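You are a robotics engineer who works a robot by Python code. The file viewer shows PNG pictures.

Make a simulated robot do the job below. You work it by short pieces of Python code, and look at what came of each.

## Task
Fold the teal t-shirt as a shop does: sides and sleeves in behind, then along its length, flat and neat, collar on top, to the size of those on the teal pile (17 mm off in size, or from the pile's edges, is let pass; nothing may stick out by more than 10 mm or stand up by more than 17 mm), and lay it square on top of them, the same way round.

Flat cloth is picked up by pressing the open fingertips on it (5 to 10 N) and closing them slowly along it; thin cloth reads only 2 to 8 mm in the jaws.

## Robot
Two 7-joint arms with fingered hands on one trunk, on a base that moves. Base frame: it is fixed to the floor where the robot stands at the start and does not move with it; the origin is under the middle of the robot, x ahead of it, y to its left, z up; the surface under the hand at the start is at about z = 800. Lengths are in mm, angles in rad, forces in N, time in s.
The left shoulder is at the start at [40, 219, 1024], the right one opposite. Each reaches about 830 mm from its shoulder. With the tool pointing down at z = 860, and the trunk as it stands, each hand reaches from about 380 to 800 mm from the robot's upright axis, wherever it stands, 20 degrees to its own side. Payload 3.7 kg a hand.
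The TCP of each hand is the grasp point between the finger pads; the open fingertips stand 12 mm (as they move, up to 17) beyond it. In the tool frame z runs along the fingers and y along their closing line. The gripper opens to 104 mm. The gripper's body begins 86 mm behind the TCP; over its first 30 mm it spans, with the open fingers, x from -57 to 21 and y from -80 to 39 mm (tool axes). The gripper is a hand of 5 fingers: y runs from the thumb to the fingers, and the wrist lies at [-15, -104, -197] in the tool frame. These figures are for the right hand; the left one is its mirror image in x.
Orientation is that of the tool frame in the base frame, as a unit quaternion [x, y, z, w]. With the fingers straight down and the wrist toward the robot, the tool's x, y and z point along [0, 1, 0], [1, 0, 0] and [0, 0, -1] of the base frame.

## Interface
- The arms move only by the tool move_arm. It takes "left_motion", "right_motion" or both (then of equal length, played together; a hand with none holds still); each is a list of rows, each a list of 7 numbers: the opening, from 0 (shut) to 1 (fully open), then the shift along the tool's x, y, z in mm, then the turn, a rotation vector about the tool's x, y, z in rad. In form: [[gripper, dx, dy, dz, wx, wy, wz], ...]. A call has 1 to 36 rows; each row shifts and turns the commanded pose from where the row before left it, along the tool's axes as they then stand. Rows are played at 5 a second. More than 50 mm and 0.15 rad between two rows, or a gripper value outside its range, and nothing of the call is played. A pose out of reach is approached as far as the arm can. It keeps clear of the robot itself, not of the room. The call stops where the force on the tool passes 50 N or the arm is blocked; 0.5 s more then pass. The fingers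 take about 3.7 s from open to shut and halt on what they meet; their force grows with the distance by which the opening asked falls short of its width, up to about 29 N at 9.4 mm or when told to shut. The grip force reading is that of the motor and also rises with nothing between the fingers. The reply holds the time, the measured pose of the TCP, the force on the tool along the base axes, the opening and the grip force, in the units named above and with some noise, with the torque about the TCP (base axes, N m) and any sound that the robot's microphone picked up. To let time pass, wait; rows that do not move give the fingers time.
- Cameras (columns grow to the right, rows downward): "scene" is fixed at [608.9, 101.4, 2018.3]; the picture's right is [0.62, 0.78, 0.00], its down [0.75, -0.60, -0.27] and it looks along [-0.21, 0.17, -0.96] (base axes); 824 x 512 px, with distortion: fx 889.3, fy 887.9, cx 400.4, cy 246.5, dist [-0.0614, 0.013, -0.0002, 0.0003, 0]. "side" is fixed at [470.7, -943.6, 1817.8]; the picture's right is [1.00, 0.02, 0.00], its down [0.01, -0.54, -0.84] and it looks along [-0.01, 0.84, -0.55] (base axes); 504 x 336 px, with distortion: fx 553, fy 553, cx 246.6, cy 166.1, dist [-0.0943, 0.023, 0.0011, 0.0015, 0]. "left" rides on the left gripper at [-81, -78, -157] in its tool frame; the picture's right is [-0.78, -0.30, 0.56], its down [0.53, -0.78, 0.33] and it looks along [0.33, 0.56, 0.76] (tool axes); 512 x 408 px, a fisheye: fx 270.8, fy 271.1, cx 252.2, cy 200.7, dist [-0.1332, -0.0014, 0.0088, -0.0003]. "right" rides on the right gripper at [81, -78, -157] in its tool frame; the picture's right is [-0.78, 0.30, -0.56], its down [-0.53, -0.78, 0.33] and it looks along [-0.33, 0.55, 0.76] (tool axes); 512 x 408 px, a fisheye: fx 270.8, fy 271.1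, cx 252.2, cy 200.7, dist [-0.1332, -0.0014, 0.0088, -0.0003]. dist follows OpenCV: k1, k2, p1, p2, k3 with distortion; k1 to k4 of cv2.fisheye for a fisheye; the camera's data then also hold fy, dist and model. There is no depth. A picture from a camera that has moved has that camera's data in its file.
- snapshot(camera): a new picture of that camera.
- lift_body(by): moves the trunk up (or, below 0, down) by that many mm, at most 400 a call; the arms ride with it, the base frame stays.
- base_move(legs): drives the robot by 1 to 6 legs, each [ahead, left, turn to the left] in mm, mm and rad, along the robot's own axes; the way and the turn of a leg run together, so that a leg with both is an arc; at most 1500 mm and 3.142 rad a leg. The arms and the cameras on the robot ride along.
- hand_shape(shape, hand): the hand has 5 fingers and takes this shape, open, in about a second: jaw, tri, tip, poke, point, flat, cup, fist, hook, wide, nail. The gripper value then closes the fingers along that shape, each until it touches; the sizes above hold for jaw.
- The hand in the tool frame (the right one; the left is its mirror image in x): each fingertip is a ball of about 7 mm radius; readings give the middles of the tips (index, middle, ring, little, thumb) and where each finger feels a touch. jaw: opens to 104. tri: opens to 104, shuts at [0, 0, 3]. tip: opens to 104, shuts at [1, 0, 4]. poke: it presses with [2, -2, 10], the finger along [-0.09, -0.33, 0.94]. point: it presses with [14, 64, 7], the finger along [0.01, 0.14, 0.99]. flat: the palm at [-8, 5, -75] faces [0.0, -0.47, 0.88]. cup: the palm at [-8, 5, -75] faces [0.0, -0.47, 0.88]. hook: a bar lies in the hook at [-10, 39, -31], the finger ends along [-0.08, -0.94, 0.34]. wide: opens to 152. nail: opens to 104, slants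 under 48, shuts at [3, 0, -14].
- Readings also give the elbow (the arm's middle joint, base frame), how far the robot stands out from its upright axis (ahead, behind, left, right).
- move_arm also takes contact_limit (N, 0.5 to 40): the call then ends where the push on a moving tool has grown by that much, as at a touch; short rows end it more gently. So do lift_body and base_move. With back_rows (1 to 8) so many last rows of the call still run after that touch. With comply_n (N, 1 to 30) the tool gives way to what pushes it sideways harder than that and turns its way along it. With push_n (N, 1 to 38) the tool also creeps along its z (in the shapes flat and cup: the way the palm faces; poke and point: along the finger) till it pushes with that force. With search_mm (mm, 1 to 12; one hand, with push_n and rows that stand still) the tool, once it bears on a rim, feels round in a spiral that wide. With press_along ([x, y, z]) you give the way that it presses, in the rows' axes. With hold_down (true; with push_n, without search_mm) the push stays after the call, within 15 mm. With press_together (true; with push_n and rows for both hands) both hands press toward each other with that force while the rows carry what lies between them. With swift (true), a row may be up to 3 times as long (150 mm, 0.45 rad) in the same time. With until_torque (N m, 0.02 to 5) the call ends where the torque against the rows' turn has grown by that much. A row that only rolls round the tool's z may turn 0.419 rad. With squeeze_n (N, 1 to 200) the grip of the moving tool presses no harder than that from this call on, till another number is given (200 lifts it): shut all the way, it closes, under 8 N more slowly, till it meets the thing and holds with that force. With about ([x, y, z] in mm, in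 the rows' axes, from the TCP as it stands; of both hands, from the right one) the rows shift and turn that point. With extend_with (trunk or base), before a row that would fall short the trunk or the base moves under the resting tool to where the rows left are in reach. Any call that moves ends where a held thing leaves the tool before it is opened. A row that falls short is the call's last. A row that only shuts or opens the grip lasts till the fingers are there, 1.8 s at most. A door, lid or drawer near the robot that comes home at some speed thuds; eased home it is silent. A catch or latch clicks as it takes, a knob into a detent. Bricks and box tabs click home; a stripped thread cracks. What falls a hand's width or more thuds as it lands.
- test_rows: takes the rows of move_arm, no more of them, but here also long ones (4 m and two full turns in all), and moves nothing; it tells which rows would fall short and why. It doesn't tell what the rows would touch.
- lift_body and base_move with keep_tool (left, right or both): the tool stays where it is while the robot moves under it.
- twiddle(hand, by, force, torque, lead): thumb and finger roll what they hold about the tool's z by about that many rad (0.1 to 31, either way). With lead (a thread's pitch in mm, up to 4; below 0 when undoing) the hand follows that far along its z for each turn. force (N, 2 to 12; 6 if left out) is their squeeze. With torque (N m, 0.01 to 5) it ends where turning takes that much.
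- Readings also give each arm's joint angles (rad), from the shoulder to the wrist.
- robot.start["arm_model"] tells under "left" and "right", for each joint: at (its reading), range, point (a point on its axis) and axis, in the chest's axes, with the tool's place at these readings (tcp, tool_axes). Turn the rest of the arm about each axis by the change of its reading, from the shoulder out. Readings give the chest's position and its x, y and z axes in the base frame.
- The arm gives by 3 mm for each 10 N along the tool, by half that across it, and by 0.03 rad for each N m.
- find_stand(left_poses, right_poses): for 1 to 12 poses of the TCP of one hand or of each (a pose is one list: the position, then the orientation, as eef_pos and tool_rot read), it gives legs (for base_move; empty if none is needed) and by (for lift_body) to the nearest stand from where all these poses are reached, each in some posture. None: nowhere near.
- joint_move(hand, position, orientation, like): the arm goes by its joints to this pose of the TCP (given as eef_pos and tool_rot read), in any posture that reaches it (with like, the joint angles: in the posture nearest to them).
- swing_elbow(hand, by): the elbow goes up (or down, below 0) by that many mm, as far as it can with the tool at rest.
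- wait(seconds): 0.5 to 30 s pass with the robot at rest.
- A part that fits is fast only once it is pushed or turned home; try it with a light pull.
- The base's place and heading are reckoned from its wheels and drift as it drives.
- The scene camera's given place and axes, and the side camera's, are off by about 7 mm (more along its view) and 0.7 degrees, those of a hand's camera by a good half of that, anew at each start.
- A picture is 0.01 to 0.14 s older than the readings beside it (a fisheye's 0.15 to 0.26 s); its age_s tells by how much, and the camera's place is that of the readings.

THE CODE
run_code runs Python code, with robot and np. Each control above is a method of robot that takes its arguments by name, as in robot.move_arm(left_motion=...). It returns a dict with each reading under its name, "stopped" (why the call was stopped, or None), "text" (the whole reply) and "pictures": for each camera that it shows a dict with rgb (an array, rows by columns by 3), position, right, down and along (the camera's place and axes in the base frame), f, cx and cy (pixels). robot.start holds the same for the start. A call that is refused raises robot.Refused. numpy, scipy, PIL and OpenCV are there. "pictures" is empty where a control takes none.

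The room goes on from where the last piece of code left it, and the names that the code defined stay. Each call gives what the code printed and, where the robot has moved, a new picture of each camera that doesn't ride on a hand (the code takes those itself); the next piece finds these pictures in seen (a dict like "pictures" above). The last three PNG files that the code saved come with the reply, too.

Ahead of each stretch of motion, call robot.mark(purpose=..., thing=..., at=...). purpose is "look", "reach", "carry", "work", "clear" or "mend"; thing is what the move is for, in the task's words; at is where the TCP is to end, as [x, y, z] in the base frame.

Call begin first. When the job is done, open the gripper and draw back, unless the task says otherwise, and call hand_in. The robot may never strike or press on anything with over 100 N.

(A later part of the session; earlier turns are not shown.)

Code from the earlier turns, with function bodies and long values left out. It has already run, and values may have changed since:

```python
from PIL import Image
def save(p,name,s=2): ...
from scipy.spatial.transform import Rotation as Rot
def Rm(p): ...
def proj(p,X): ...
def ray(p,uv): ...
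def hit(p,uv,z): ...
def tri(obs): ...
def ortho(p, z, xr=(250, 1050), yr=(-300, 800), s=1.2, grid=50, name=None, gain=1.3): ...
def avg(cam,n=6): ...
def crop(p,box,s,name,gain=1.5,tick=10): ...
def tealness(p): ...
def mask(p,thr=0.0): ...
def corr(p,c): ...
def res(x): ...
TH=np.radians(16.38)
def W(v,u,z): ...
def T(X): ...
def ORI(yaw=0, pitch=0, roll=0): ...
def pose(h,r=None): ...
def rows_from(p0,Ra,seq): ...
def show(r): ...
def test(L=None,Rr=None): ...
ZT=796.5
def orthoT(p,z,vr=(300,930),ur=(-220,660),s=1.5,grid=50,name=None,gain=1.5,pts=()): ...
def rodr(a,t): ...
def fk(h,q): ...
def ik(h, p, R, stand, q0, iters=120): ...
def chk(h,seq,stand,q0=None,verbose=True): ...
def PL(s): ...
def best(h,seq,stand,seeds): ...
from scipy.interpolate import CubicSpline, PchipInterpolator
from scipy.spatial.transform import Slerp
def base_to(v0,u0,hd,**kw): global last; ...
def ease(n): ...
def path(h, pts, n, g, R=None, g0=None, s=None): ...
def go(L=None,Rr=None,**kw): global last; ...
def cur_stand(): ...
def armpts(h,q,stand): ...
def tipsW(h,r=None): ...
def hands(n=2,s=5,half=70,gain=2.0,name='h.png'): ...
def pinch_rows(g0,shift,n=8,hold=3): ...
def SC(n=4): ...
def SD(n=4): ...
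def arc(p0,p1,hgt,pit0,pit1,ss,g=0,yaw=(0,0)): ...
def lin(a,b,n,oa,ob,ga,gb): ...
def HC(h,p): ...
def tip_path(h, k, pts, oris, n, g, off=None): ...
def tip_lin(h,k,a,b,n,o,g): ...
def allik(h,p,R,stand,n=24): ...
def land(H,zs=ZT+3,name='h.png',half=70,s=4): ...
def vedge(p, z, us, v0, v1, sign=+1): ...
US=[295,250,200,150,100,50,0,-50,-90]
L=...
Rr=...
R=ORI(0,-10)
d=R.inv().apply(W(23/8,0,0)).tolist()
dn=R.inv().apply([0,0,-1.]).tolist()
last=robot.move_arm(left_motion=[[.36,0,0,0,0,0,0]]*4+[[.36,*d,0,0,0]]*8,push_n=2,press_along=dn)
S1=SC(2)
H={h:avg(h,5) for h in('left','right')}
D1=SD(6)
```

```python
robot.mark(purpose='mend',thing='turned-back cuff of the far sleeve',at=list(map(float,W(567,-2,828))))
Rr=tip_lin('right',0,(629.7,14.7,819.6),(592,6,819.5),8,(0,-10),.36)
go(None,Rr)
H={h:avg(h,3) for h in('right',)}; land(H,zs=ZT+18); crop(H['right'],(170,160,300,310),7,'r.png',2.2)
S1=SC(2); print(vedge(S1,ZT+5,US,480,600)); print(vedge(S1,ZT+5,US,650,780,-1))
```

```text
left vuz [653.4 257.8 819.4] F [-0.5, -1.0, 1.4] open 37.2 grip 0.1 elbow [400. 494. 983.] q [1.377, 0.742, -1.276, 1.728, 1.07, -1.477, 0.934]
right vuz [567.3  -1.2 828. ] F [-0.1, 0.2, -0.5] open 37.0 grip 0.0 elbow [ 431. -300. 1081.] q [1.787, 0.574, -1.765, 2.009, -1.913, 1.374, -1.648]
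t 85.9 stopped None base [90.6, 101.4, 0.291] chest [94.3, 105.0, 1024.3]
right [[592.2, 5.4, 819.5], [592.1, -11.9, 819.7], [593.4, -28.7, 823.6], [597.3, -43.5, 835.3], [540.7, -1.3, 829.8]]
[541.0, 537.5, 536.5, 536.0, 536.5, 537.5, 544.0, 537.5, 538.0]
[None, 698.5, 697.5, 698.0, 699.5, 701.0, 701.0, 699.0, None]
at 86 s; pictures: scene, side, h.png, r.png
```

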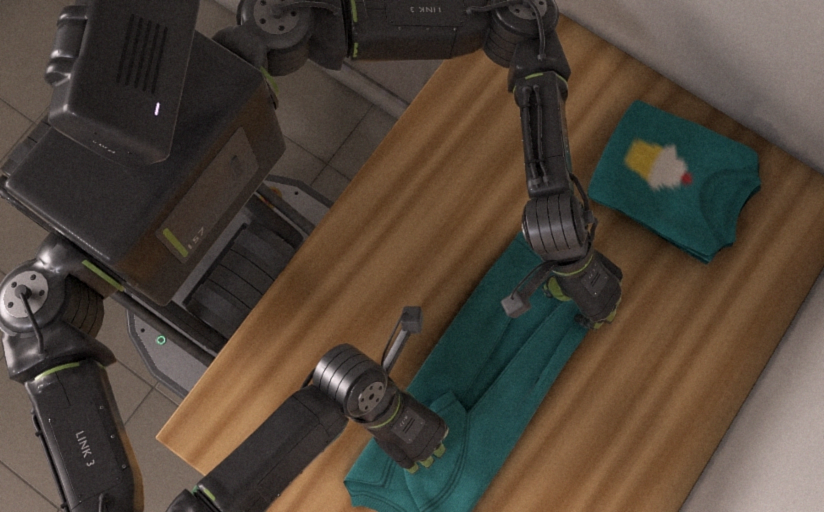

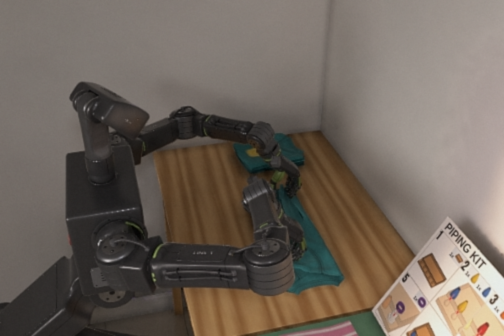

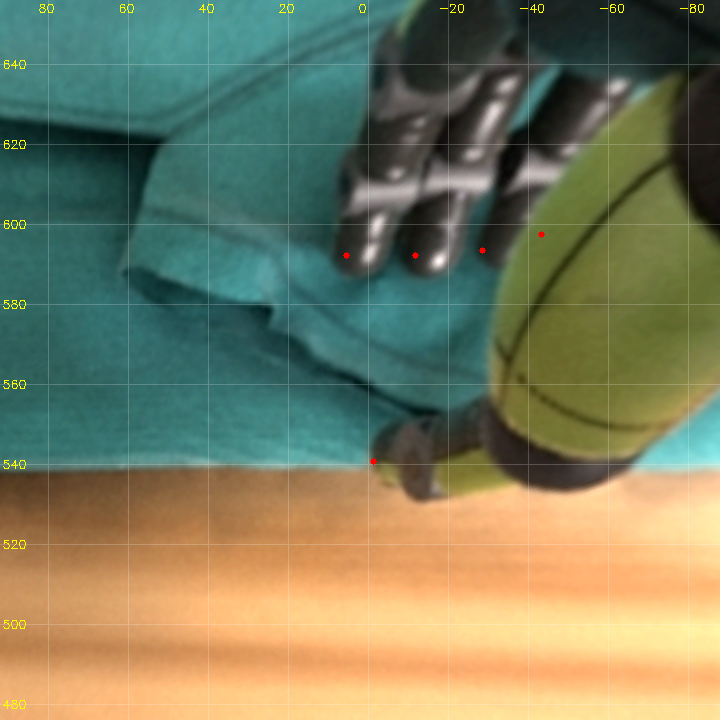

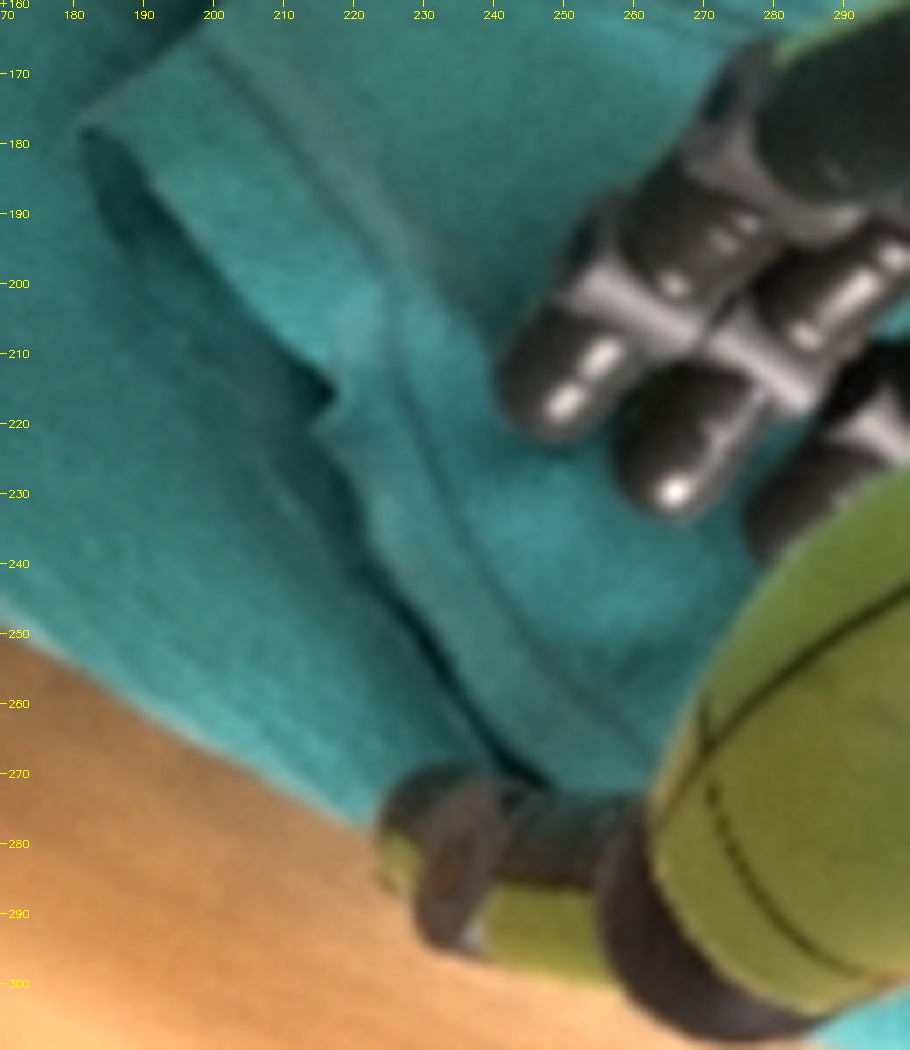

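```python
robot.mark(purpose='mend',thing='far flap at the hem, pleated',at=list(map(float,W(662,270,815))))
L=tip_path('left',4,[(626,260,823),(626,268,815),(628,272,809.5)],[(0,-10),(0,0),(0,14),(0,22)],6,.36)
go(L,None)
H={'left':avg('left',3)}; land(H,zs=ZT+18); crop(H['left'],(200,150,400,340),5,'l.png',2.6)
```

```text
Traceback (most recent call last):
  File "code37", line 4, in <module>
    go(L,None)
    ~~^^^^^^^^
  File "code9", line 25, in go
    last=robot.move_arm(**kw); show(last); return last
Refused: row 1 steps farther than a row can; nothing moved
at 86 s; pictures: scene, side
```

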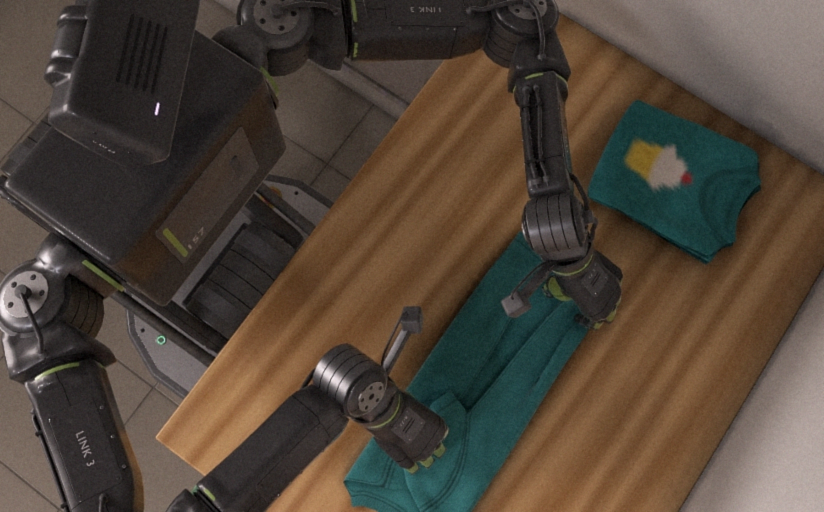

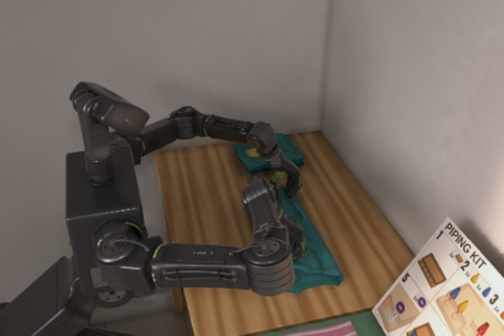

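```python
def tip_lin2(h,k,a,b,n,oa,ob,g,off=None):
    off=np.array(last[h+'_fingertips'][k]) if off is None else np.array(off); a=np.array(a,float); b=np.array(b,float); oa=np.array(oa,float); ob=np.array(ob,float); out=[]
    for s in np.arange(1,n+1)/n:
        R=ORI(*(oa+(ob-oa)*s)); out.append((W(*(a+(b-a)*s))-R.apply(off),R,g))
    return out
L=tip_lin2('left',4,(626.6,257.3,821.3),(628,261,821),3,(0,-10),(0,8),.36)+tip_lin2('left',4,(628,261,821),(631,271,809.5),4,(0,8),(0,22),.36)
go(L,None)
H={'left':avg('left',3)}; land(H,zs=ZT+18); crop(H['left'],(200,150,400,340),5,'l.png',2.6)
```

```text
left vuz [653.8 270.5 821.6] F [0.3, -0.2, 0.3] open 37.0 grip 0.1 elbow [341. 542. 952.] q [1.166, 0.955, -1.3, 2.135, 0.377, -1.239, 1.278]
right vuz [ 5.671e+02 -7.000e-01  8.281e+02] F [0.2, -0.2, -0.3] open 37.0 grip 0.1 elbow [ 431. -299. 1081.] q [1.787, 0.572, -1.765, 2.007, -1.911, 1.372, -1.649]
t 87.7 stopped None base [90.6, 101.4, 0.291] chest [93.8, 105.4, 1024.5]
left [[680.2, 263.9, 827.3], [679.4, 281.5, 827.6], [677.8, 298.5, 831.0], [675.2, 313.3, 843.0], [630.4, 271.0, 809.1]]
at 88 s; pictures: scene, side, h.png, l.png
```

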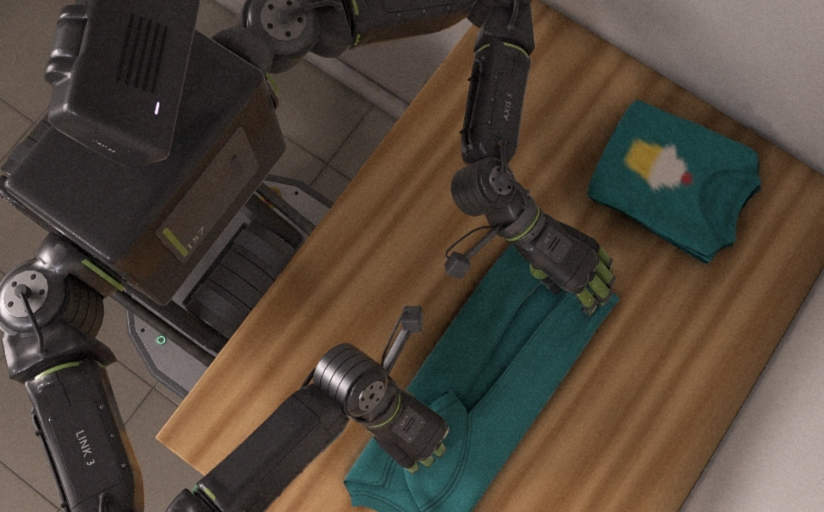

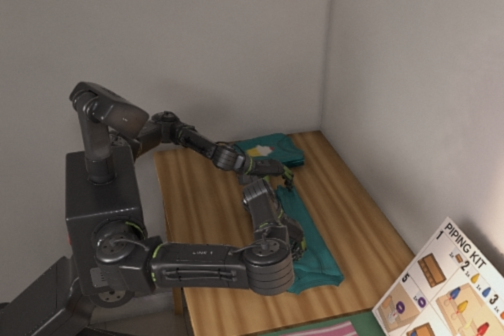

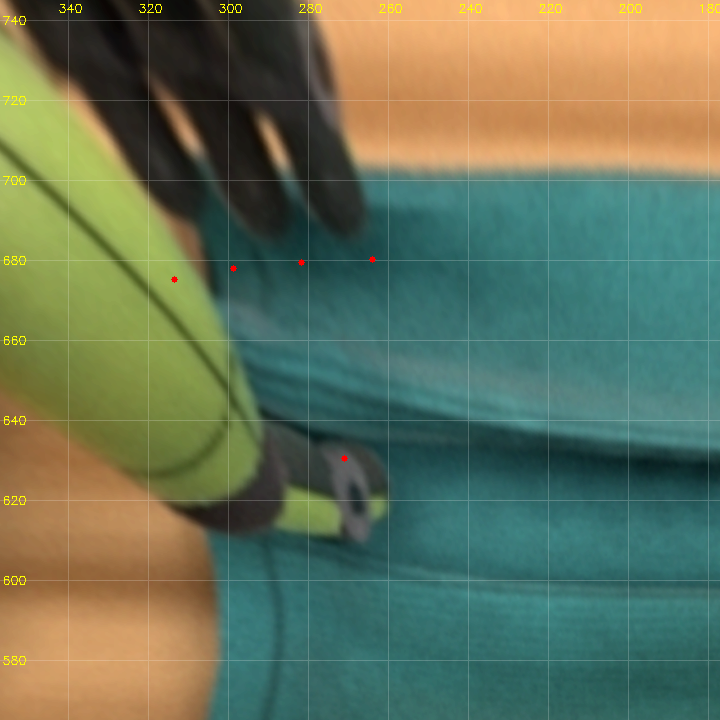

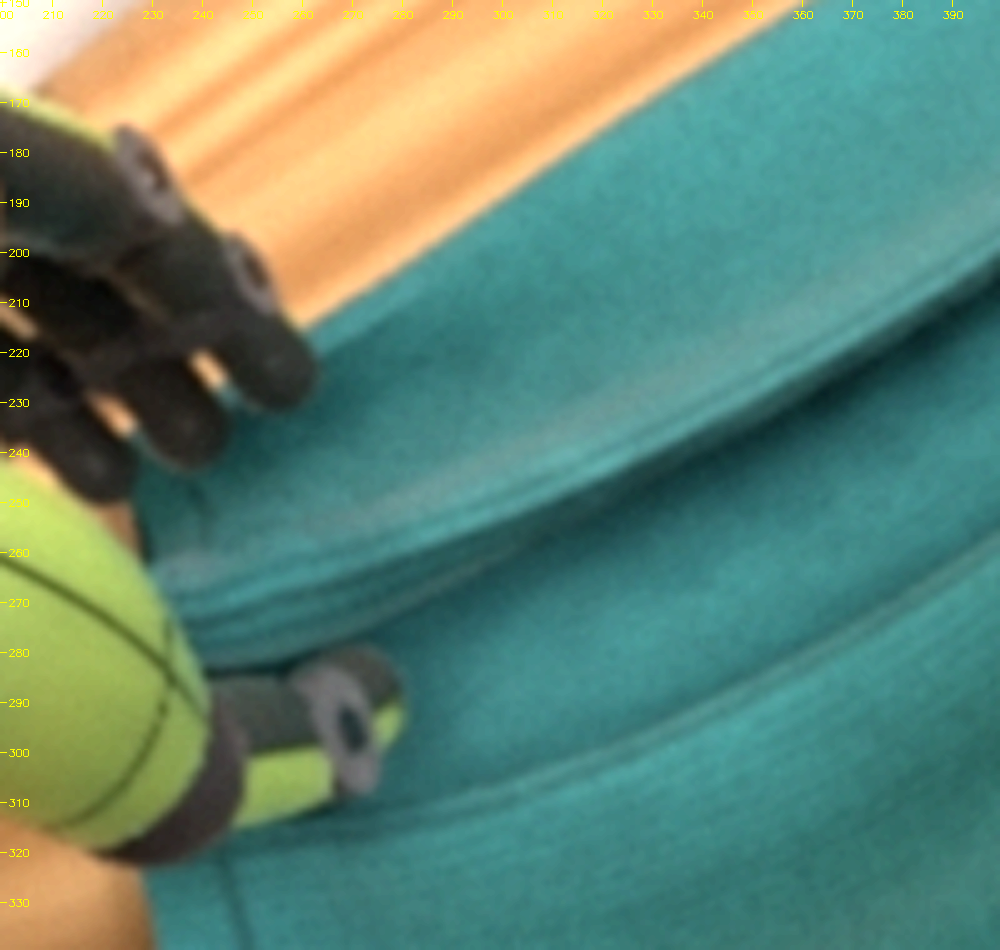

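```python
S1=SC(4); print(vedge(S1,ZT+5,US,480,600)); print(vedge(S1,ZT+5,US,650,780,-1))
orthoT(S1,ZT+5,vr=(480,780),ur=(-180,380),name='o1.png',s=2.5,gain=1.9,grid=25)
Hr=avg('right',3); crop(Hr,(0,0,260,300),3,'r.png',2.0,tick=20)
```

```text
[540.5, 537.5, 536.5, 536.0, 536.5, 537.5, 544.0, 537.5, 538.0]
[709.5, 707.5, 707.0, 706.0, 704.5, 703.0, 702.0, 699.0, None]
at 88 s; pictures: o1.png, r.png
```

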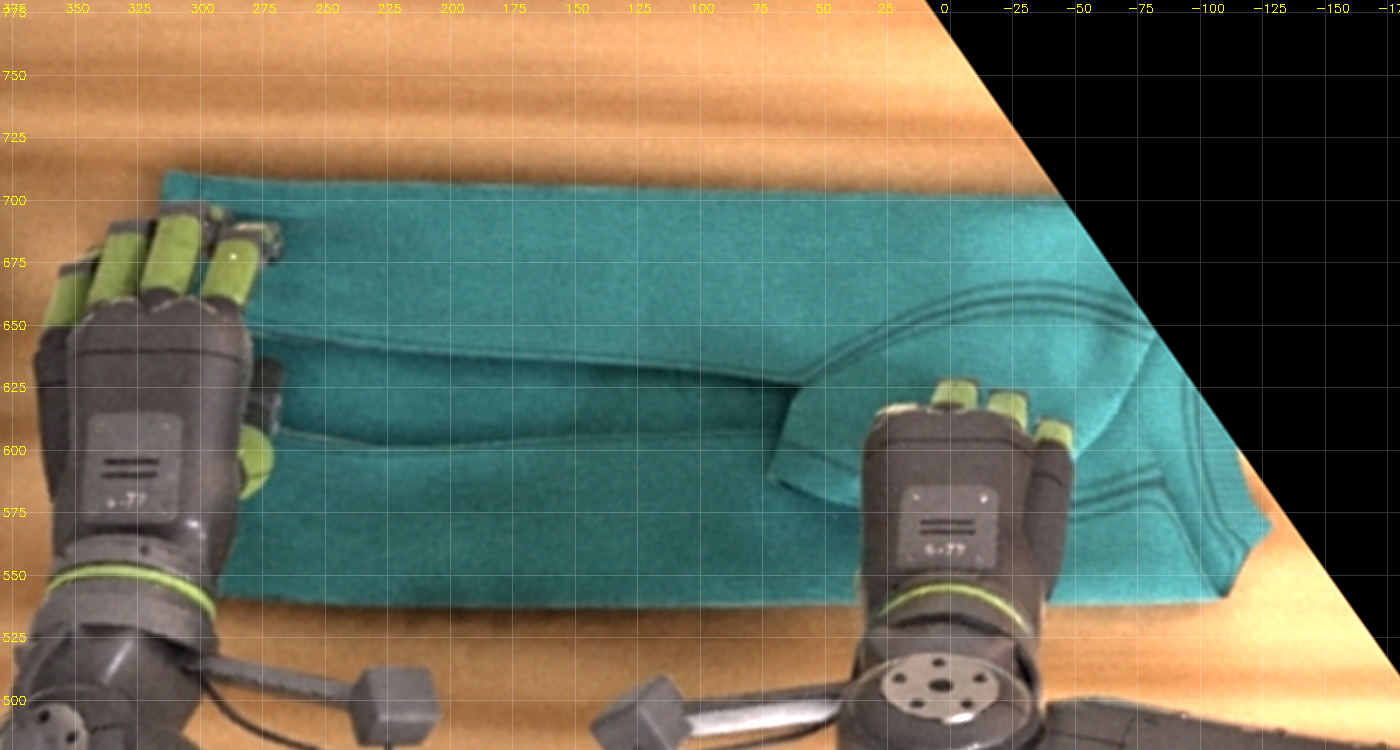

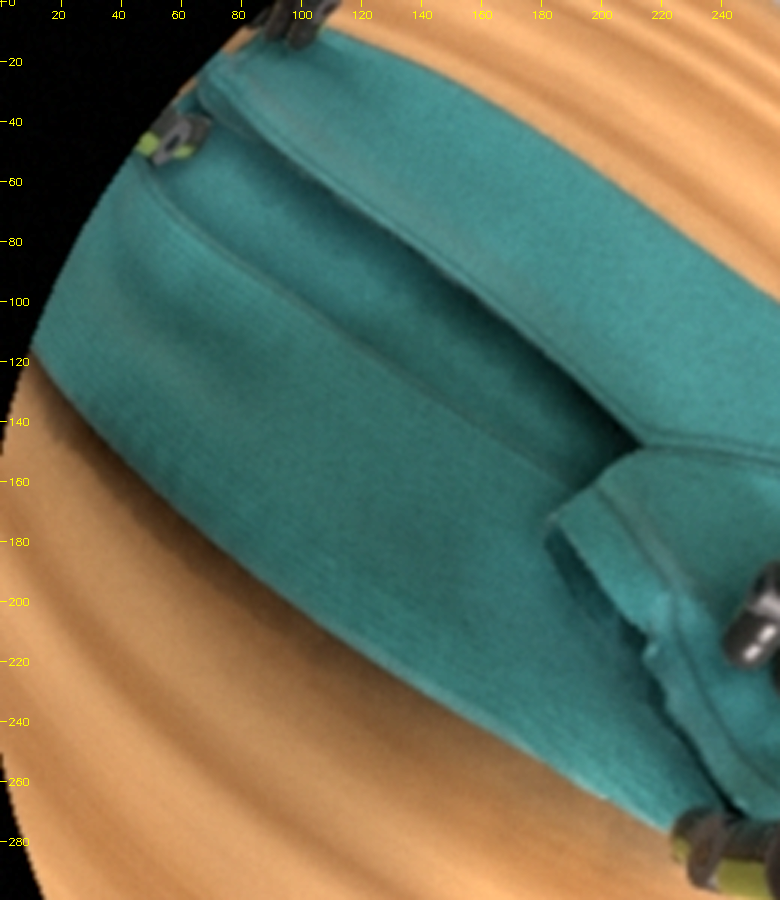

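```python
stand=cur_stand(); print(stand)
cL=[(W(675,281,860),ORI(-90)),(W(675,281,815),ORI(-90)),(W(675,105,955),ORI(-90,-3)),(W(675,-55,835),ORI(-90,-10)),(W(675,-150,830),ORI(-90,12))]
cR=[(W(568,281,900),ORI(90)),(W(568,281,815),ORI(90)),(W(568,105,955),ORI(90,3)),(W(568,-55,835),ORI(90,10)),(W(568,-150,830),ORI(90,-12))]
chk('left',cL,stand)
qA=ik('right',W(545,200,920),ORI(90),stand,[1.5,0.1,-1.4,1.5,-1.6,1.2,2.8])[0]; print(qA)
chk('right',cR,stand,qA)
q0=ik('right',W(575,10,920),ORI(0,-5),stand,last['right_joint angles'])[0]
for s in np.linspace(0,1,9):
    q=q0+(qA-q0)*s; A=armpts('right',q,stand); x,Rx,_,_=fk('right',q); o=W(stand[0],stand[1],stand[3]); C=Rot.from_euler('z',TH+np.radians(stand[2]))
    print(np.round(A).tolist(),'cam',np.round(T(C.apply(x+Rx@np.array([81,-78,-157]))+o)))
# later: left hand at the folded edge, crosswise
for st_ in [stand,(60,10,0,1023),(60,10,0,1100),(60,0,20,1100),(90,30,20,1100)]:
    for pit in (0,-20):
        r=allik('left',W(620,100,815),ORI(90,pit),st_,n=10); print(st_,pit,[np.round(q,1).tolist() for q,e in r[:3]])
```

```text
(np.float64(119.71638295978286), np.float64(74.66985771398399), np.float64(0.29307183830695593), 1024.5)
left [675. 281. 860.] err 0.0 0.0 elb [ 415.  479. 1020.] q [ 1.53  0.69 -1.37  1.1   2.06 -1.45 -1.17]
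left [675. 281. 815.] err 0.0 0.0 elb [413. 480. 999.] q [ 1.45  0.69 -1.39  1.11  2.04 -1.38 -1.22]
left [675. 105. 955.] err 0.0 0.0 elb [ 462.  367. 1079.] q [ 1.73  0.3  -1.39  0.99  2.02 -1.44 -0.83]
left [675. -55. 835.] err 0.0 0.0 elb [ 461.  197. 1035.] q [ 1.6  -0.25 -1.52  0.5   1.9  -1.3  -0.87]
left [ 675. -150.  830.] err 1.4 0.003 elb [ 448.  162. 1012.] q [ 1.52 -0.36 -1.57  0.32  2.28 -1.05 -1.11]
[ 1.56546552  0.1454194  -1.26276375  1.48772007 -1.45809454  1.24864699
  2.91110487]
right [568. 281. 900.] err 0.0 0.0 elb [ 472.  -87. 1028.] q [ 1.57 -0.12 -1.3   1.13 -1.49  1.2   2.8 ]
right [568. 281. 815.] err 0.2 0.0 elb [471. -93. 981.] q [ 1.42 -0.1  -1.39  1.16 -1.57  1.08  2.77]
right [568. 105. 955.] err 0.0 0.0 elb [ 461. -250. 1031.] q [ 1.57  0.4  -1.17  1.57 -1.32  1.32  2.77]
right [568. -55. 835.] err 0.0 0.0 elb [ 364. -379.  952.] q [ 1.18  0.88 -1.08  1.74 -1.19  1.21  2.3 ]
right [ 568. -150.  830.] err 0.0 0.0 elb [ 359. -391.  985.] q [ 1.34  0.94 -1.18  1.72 -1.36  1.48  2.34]
[[424.0, -292.0, 1126.0], [488.0, -5.0, 1126.0], [575.0, 10.0, 920.0]] cam [ 511.   91. 1083.]
[[435.0, -277.0, 1116.0], [498.0, 9.0, 1127.0], [584.0, 57.0, 926.0]] cam [ 563.   94. 1115.]
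[[445.0, -263.0, 1106.0], [507.0, 23.0, 1128.0], [599.0, 93.0, 936.0]] cam [ 604.   68. 1128.]
[[453.0, -248.0, 1095.0], [516.0, 37.0, 1128.0], [614.0, 116.0, 944.0]] cam [ 622.   30. 1116.]
[[460.0, -233.0, 1083.0], [525.0, 50.0, 1128.0], [623.0, 129.0, 943.0]] cam [ 611.    0. 1087.]
[[467.0, -218.0, 1070.0], [534.0, 62.0, 1127.0], [620.0, 137.0, 935.0]] cam [ 572.   -7. 1054.]
[[471.0, -203.0, 1057.0], [542.0, 74.0, 1125.0], [604.0, 149.0, 923.0]] cam [ 521.   16. 1037.]
[[475.0, -187.0, 1043.0], [551.0, 85.0, 1122.0], [576.0, 170.0, 916.0]] cam [ 479.   64. 1045.]
[[477.0, -172.0, 1029.0], [560.0, 95.0, 1117.0], [545.0, 200.0, 920.0]] cam [ 464.  122. 1077.]
(np.float64(119.71638295978286), np.float64(74.66985771398399), np.float64(0.29307183830695593), 1024.5) 0 [[1.7, -0.1, -1.9, 1.1, 1.6, -2.0, 2.7], [1.8, -0.1, -2.0, 1.1, -1.4, 1.9, -0.4], [1.7, -0.1, -1.8, 1.1, -1.6, 2.0, -0.4]]
(np.float64(119.71638295978286), np.float64(74.66985771398399), np.float64(0.29307183830695593), 1024.5) -20 [[1.9, 0.1, -2.1, 1.4, 1.9, -1.5, 2.7], [1.5, 0.2, -1.4, 1.4, 1.4, -1.9, 2.7], [1.8, 0.2, -1.9, 1.4, 1.7, -1.6, 2.7]]
(60, 10, 0, 1023) 0 [[1.6, 0.0, -1.8, 1.0, 1.3, -2.0, 2.4], [1.7, 0.0, -1.8, 1.0, -1.7, 1.9, -0.7], [1.9, -0.1, -2.2, 1.0, -1.4, 1.7, -0.7]]
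(60, 10, 0, 1023) -20 [[2.0, 0.1, -2.3, 1.2, 2.0, -1.4, 2.4], [2.0, 0.1, -2.4, 1.2, -1.0, 1.3, -0.8], [1.5, 0.2, -1.4, 1.2, 1.2, -1.9, 2.4]]
(60, 10, 0, 1100) 0 [[1.7, -0.1, -2.2, 0.9, -1.5, 1.6, -0.6], [1.6, -0.0, -2.0, 0.9, -1.6, 1.7, -0.6], [1.8, -0.2, -2.5, 0.9, 2.0, -1.5, 2.5]]
(60, 10, 0, 1100) -20 [[1.8, 0.1, -2.2, 1.2, -1.3, 1.3, -0.7], [1.9, 0.0, -2.5, 1.2, -1.0, 1.2, -0.8], [1.9, 0.0, -2.5, 1.2, -1.0, 1.2, -0.8]]
(60, 0, 20, 1100) 0 []
(60, 0, 20, 1100) -20 []
(90, 30, 20, 1100) 0 []
(90, 30, 20, 1100) -20 [[1.5, -0.3, -1.6, 0.7, -1.9, 1.7, -0.9], [1.2, -0.4, -1.0, 0.7, 0.6, -1.9, 2.1], [1.6, -0.4, -2.1, 0.7, -1.3, 1.5, -0.9]]
at 88 s; pictures: none, as the robot has not moved
```

```python
robot.mark(purpose='reach',thing='hem of the teal t-shirt, for the length fold',at=list(map(float,W(677,283,850))))
g=0.36
p0,Ra=pose('left')
L=[(W(651,270.5,830),Ra,g),(W(650,271,845),Ra,g)]
sl=Slerp([0,1],Rot.concatenate([Ra,ORI(-90,1.5)])); f=CubicSpline([0,.45,1],[W(650,271,845),W(668,280,872),W(678,284,858)],bc_type='natural')
tt=np.arange(1,15)/14; tt=0.5*tt+0.5*ease(14)
L+=[(f(s),sl(s),g) for s in tt]
Rr=path('right',[W(567,0,860),W(565,10,905)],8,g,ORI(8,-5)); Rr+= [Rr[-1]]*(len(L)-len(Rr))
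go(L,Rr)
qA=ik('right',W(555,215,900),ORI(90,1.5),cur_stand(),[1.7,0.1,-1.5,1.4,-1.3,1.1,2.7])[0]; print(qA)
S1=SC(3); print(vedge(S1,ZT+5,US,480,600)); print(vedge(S1,ZT+5,US,650,780,-1))
orthoT(S1,ZT+5,vr=(480,780),ur=(-180,380),name='o1.png',s=2.5,gain=1.9,grid=25)
H={h:avg(h,3) for h in('left','right')}; save(H['left'],'l.png');save(H['right'],'r.png')
```

```text
left vuz [678.2 283.6 858. ] F [0.4, -0.5, 0.4] open 37.0 grip 0.0 elbow [ 415.  479. 1004.] q [1.459, 0.677, -1.239, 1.087, 1.988, -1.492, -1.164]
right vuz [564.8   9.2 904.6] F [0.2, -0.2, -0.3] open 37.0 grip 0.2 elbow [ 418. -308. 1114.] q [1.906, 0.604, -1.656, 2.046, -1.824, 1.389, -1.789]
t 91.4 stopped None base [90.6, 101.4, 0.291] chest [94.8, 105.4, 1025.7]
[ 1.67554852  0.1430195  -1.49065557  1.44068412 -1.29291918  1.03249091
  2.84029939]
[541.0, 537.5, 536.5, 536.0, 536.5, 540.5, 519.0, 537.5, 538.5]
[743.0, 707.5, 707.0, 705.5, 704.5, 703.0, 702.5, 699.0, None]
at 91 s; pictures: scene, side, o1.png, l.png, r.png
```

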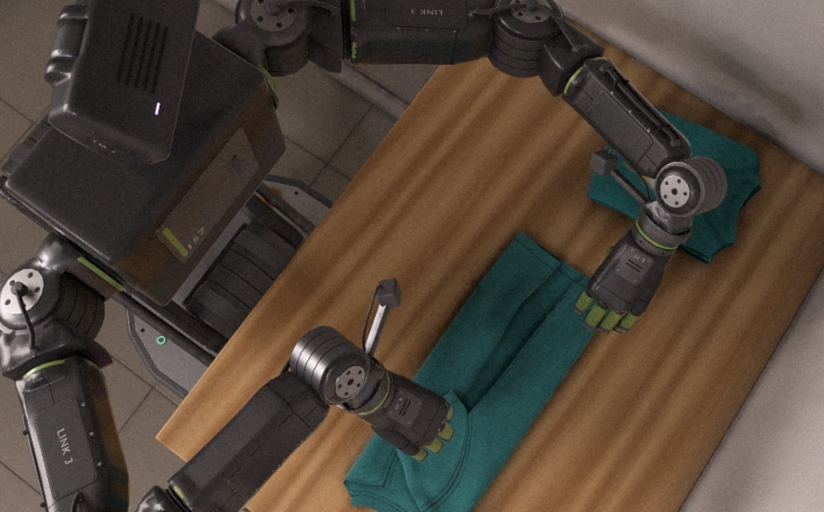

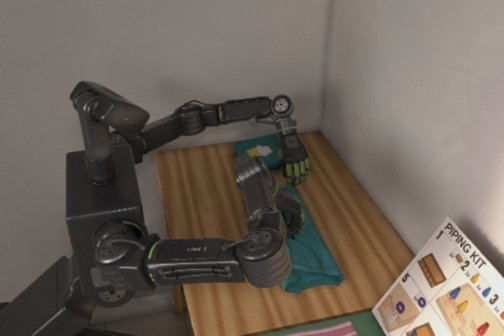

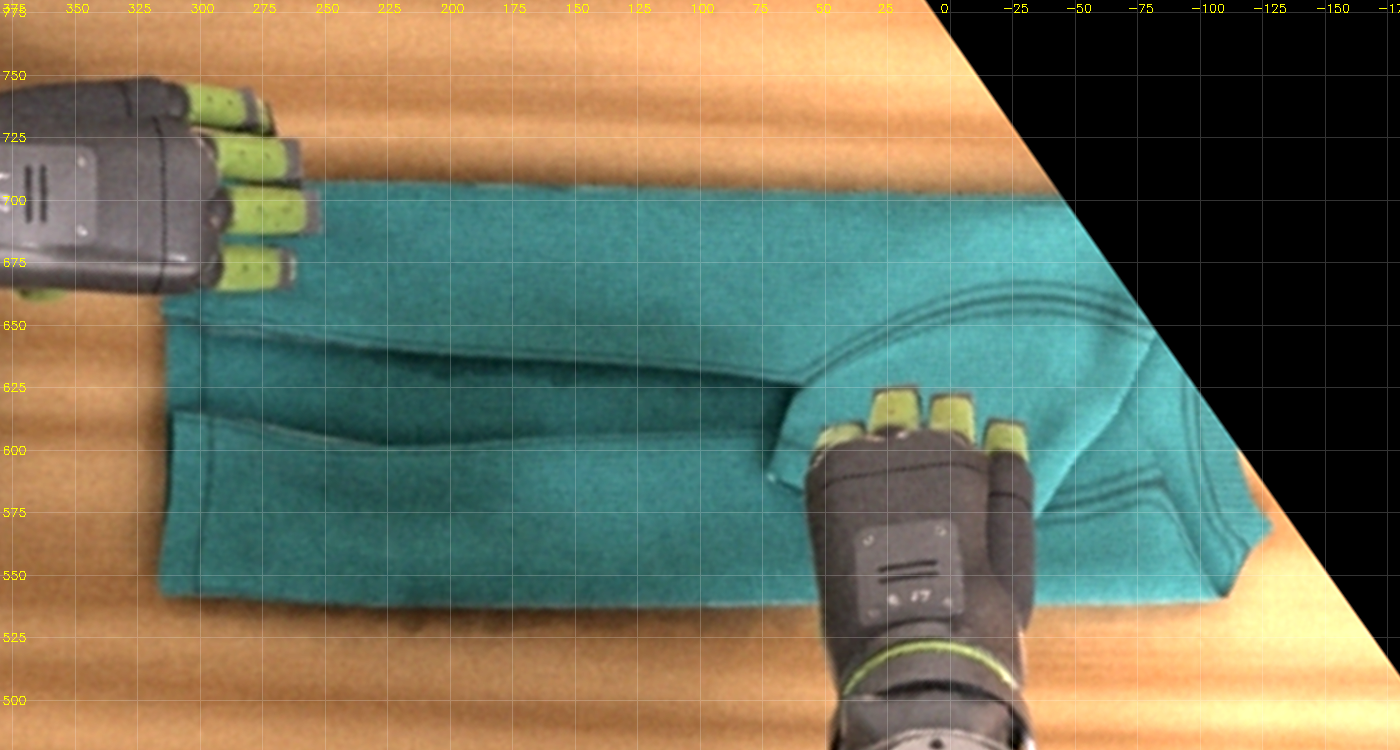

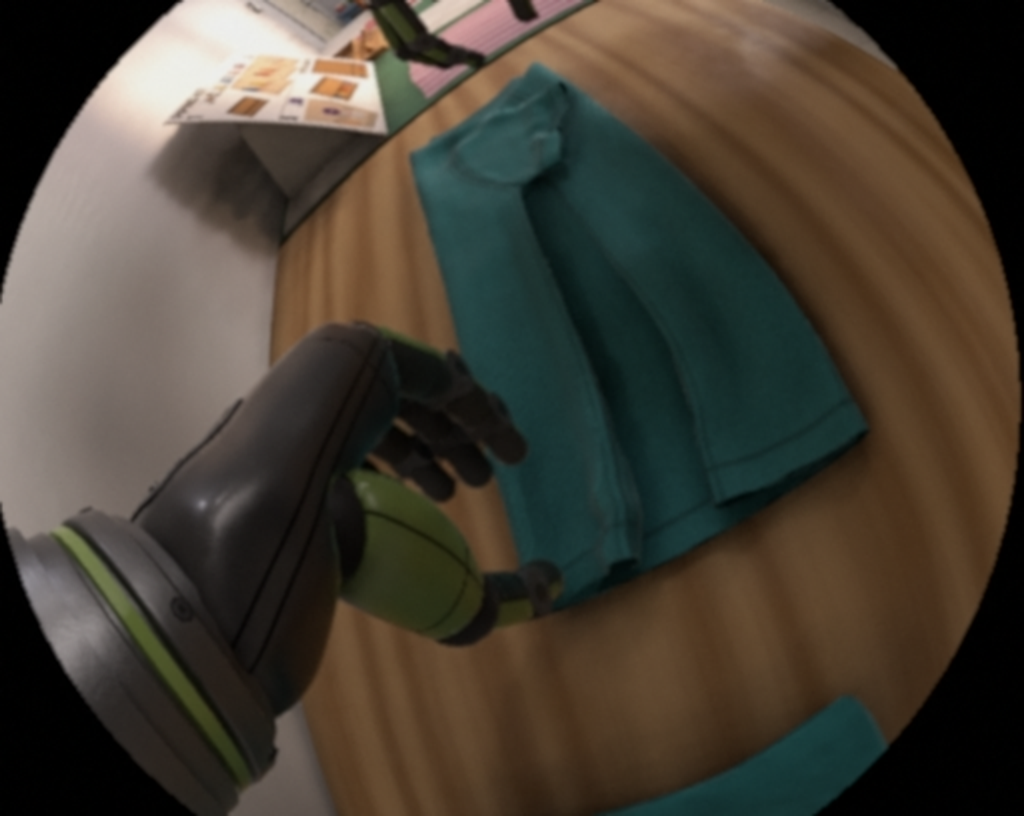

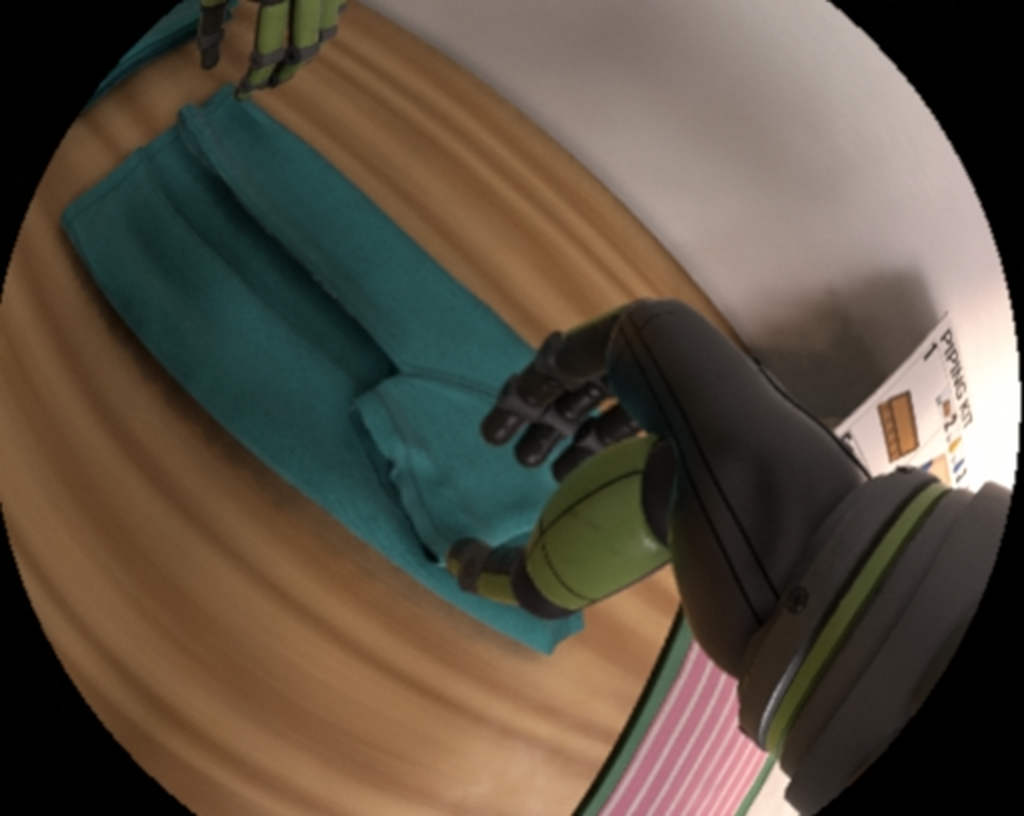

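```python
robot.mark(purpose='reach',thing='hem of the teal t-shirt, for the length fold',at=list(map(float,W(570,281,836))))
last=robot.joint_move(hand='right',position=list(map(float,W(555,205,900))),orientation=list(map(float,ORI(90,1.5).as_quat())),like=list(map(float,qA))); show(last)
L=path('left',[W(679,284,838)],8,g,ORI(-90,1.5)); Rr=path('right',[W(566,262,872),W(571,281,838)],8,g,ORI(90,1.5))
test(L,Rr)
```

```text
left vuz [678.4 284.7 858. ] F [0.1, -0.2, 0.3] open 37.0 grip 0.2 elbow [ 413.  480. 1006.] q [1.477, 0.684, -1.269, 1.093, 2.005, -1.48, -1.168]
right vuz [554.8 206.1 899.9] F [0.1, 0.0, -0.5] open 37.0 grip 0.0 elbow [ 472. -181. 1070.] q [1.712, 0.18, -1.529, 1.468, -1.239, 1.009, 2.822]
t 96.9 stopped None base [90.6, 101.4, 0.291] chest [94.5, 106.2, 1023.8]
every row is in reach
left fingertips at the last pose, as now bent (base frame): [[572.0, 436.0, 834.0], [589.0, 441.0, 834.0], [605.0, 446.0, 838.0], [620.0, 449.0, 850.0], [564.0, 489.0, 834.0]]
right fingertips at the last pose, as now bent (base frame): [[456.0, 453.0, 835.0], [473.0, 458.0, 835.0], [489.0, 463.0, 839.0], [503.0, 468.0, 851.0], [477.0, 405.0, 835.0]]
at 97 s; pictures: scene, side
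```

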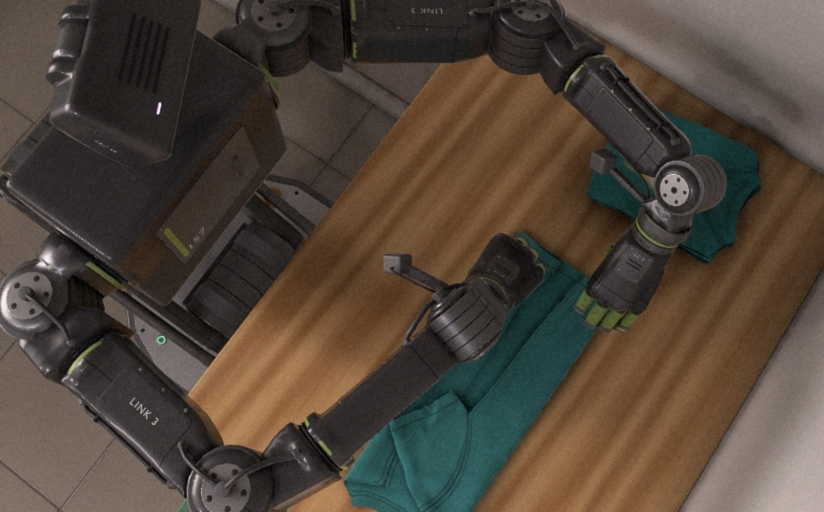

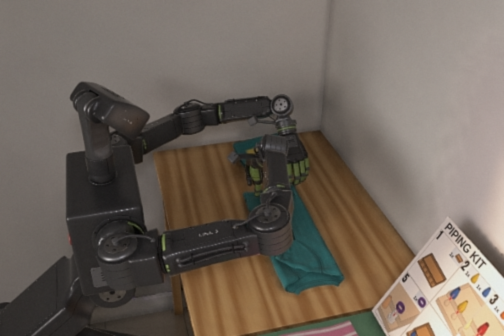

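```python
S2=SC(4); D2=SD(5)
a=orthoT(S2,ZT+6,vr=(500,760),ur=(-170,110),s=2.6,gain=1.9,grid=20); b=orthoT(D2,ZT+6,vr=(500,760),ur=(-170,110),s=2.6,gain=1.9,grid=20)
Image.fromarray(np.hstack([a,b])).save('o1.png')
go(L,Rr)
H={h:avg(h,3) for h in('left','right')}; land(H,zs=ZT+7)
```

```text
left vuz [678.6 283.4 838.3] F [0.7, 0.1, 0.2] open 37.0 grip 0.1 elbow [414. 478. 996.] q [1.438, 0.675, -1.265, 1.079, 2.002, -1.464, -1.197]
right vuz [570.8 280.6 838.5] F [0.3, -0.1, -0.4] open 37.2 grip 0.1 elbow [ 474. -104. 1036.] q [1.609, -0.065, -1.592, 1.192, -1.293, 0.927, 2.751]
t 99.0 stopped None base [90.6, 101.4, 0.291] chest [94.4, 106.6, 1023.8]
left [[671.8, 256.8, 834.7], [689.4, 257.3, 835.1], [706.4, 257.5, 838.9], [721.2, 255.6, 851.0], [679.2, 309.7, 834.6]]
right [[564.2, 306.7, 835.1], [581.5, 306.6, 835.3], [598.3, 307.1, 839.3], [613.1, 308.6, 851.6], [570.9, 254.2, 835.0]]
at 99 s; pictures: scene, side, o1.png, h.png
```

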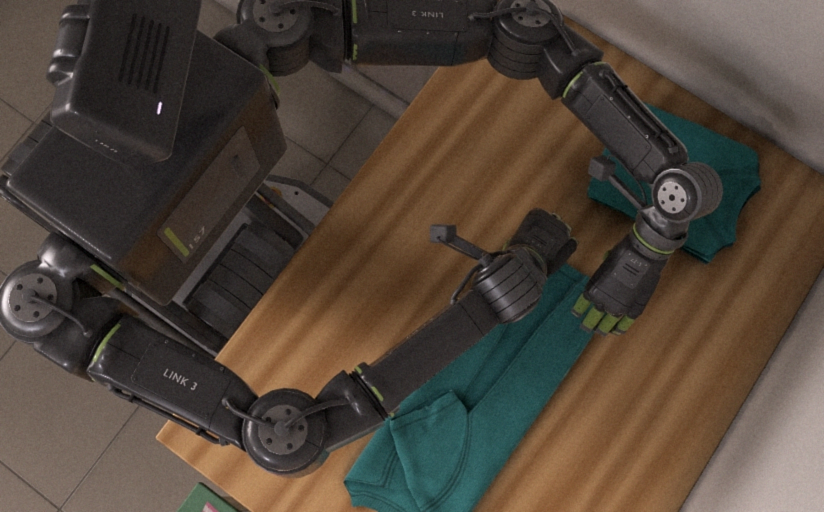

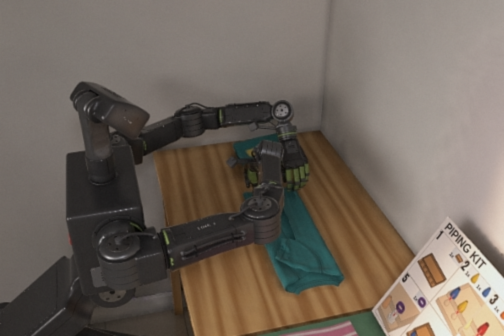

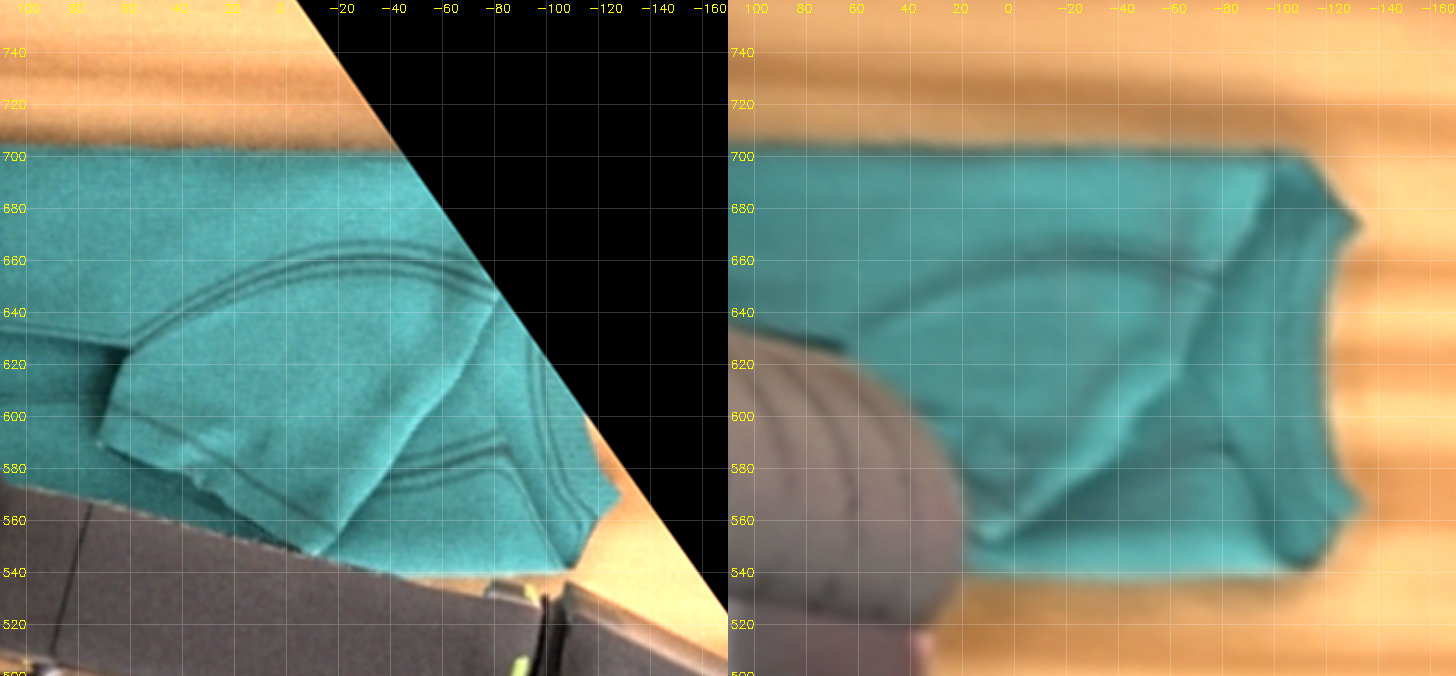

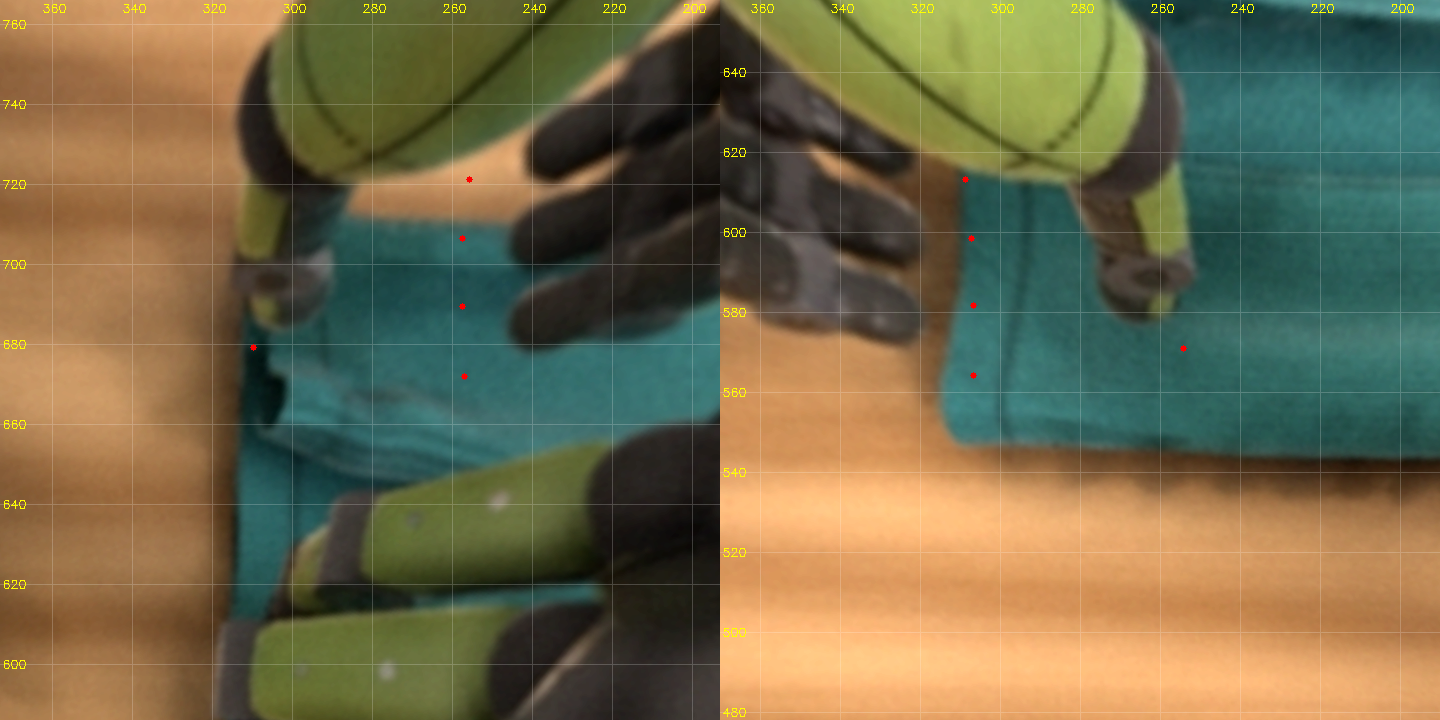

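```python
go(path('left',[W(681,279.5,824)],4,g,ORI(-90,1.5)),path('right',[W(573,277,824)],4,g,ORI(90,1.5)))
last=robot.move_arm(left_motion=[[g,0,0,0,0,0,0]]*7,right_motion=[[g,0,0,0,0,0,0]]*7,push_n=8); show(last)
H=hands(n=1,name='h0.png')
robot.mark(purpose='work',thing='pinch the hem of the teal t-shirt',at=list(map(float,W(573,262,812))))
last=robot.move_arm(left_motion=pinch_rows(g,15,n=10),right_motion=pinch_rows(g,-15,n=10),push_n=8); show(last); print(last['left_fingertips'],last['right_fingertips'])
H=hands(n=1)
S1=SC(2); orthoT(S1,ZT+5,vr=(480,780),ur=(-180,380),name='o1.png',s=2.5,gain=1.9,grid=25)
```

```text
left vuz [681.5 280.2 823.1] F [0.3, -0.2, 0.3] open 37.0 grip 0.0 elbow [416. 475. 990.] q [1.415, 0.665, -1.269, 1.075, 1.981, -1.438, -1.199]
right vuz [574.  277.  823.6] F [0.0, 0.0, 0.0] open 37.0 grip 0.2 elbow [ 474. -106. 1028.] q [1.583, -0.056, -1.604, 1.192, -1.302, 0.909, 2.733]
t 100.3 stopped None base [90.6, 101.4, 0.291] chest [94.5, 106.6, 1023.8]
left vuz [681.1 279.6 812.1] F [-1.0, 0.4, 7.8] open 37.8 grip 0.0 elbow [416. 474. 984.] q [1.393, 0.661, -1.267, 1.07, 1.972, -1.422, -1.215]
right vuz [573.6 277.6 812.7] F [1.5, 0.0, 7.8] open 36.3 grip 0.1 elbow [ 475. -105. 1020.] q [1.56, -0.059, -1.613, 1.183, -1.309, 0.89, 2.723]
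t 102.2 stopped None base [90.6, 101.4, 0.291] chest [93.2, 105.6, 1024.0]
left vuz [681.5 263.4 811.4] F [-1.3, 0.1, 8.6] open 5.5 grip 28.9 elbow [419. 468. 982.] q [1.386, 0.637, -1.262, 1.077, 1.963, -1.407, -1.19]
right vuz [573.4 263.9 812.1] F [0.2, 1.1, 9.4] open 3.5 grip 28.9 elbow [ 476. -121. 1019.] q [1.557, -0.009, -1.614, 1.237, -1.312, 0.878, 2.724]
t 105.2 stopped None base [90.6, 101.4, 0.291] chest [92.4, 105.2, 1024.2]
[[-1.5, 13.0, 3.1], [11.5, 10.0, 2.8], [29.1, 4.8, 0.6], [43.8, 6.6, -11.8], [-1.0, -2.7, -0.4]] [[6.7, 9.5, 5.0], [-10.9, 8.5, 3.4], [-28.2, 3.3, 0.9], [-43.0, 4.0, -12.9], [2.6, -5.0, 1.4]]
at 105 s; pictures: scene, side, h0.png, h.png, o1.png
```

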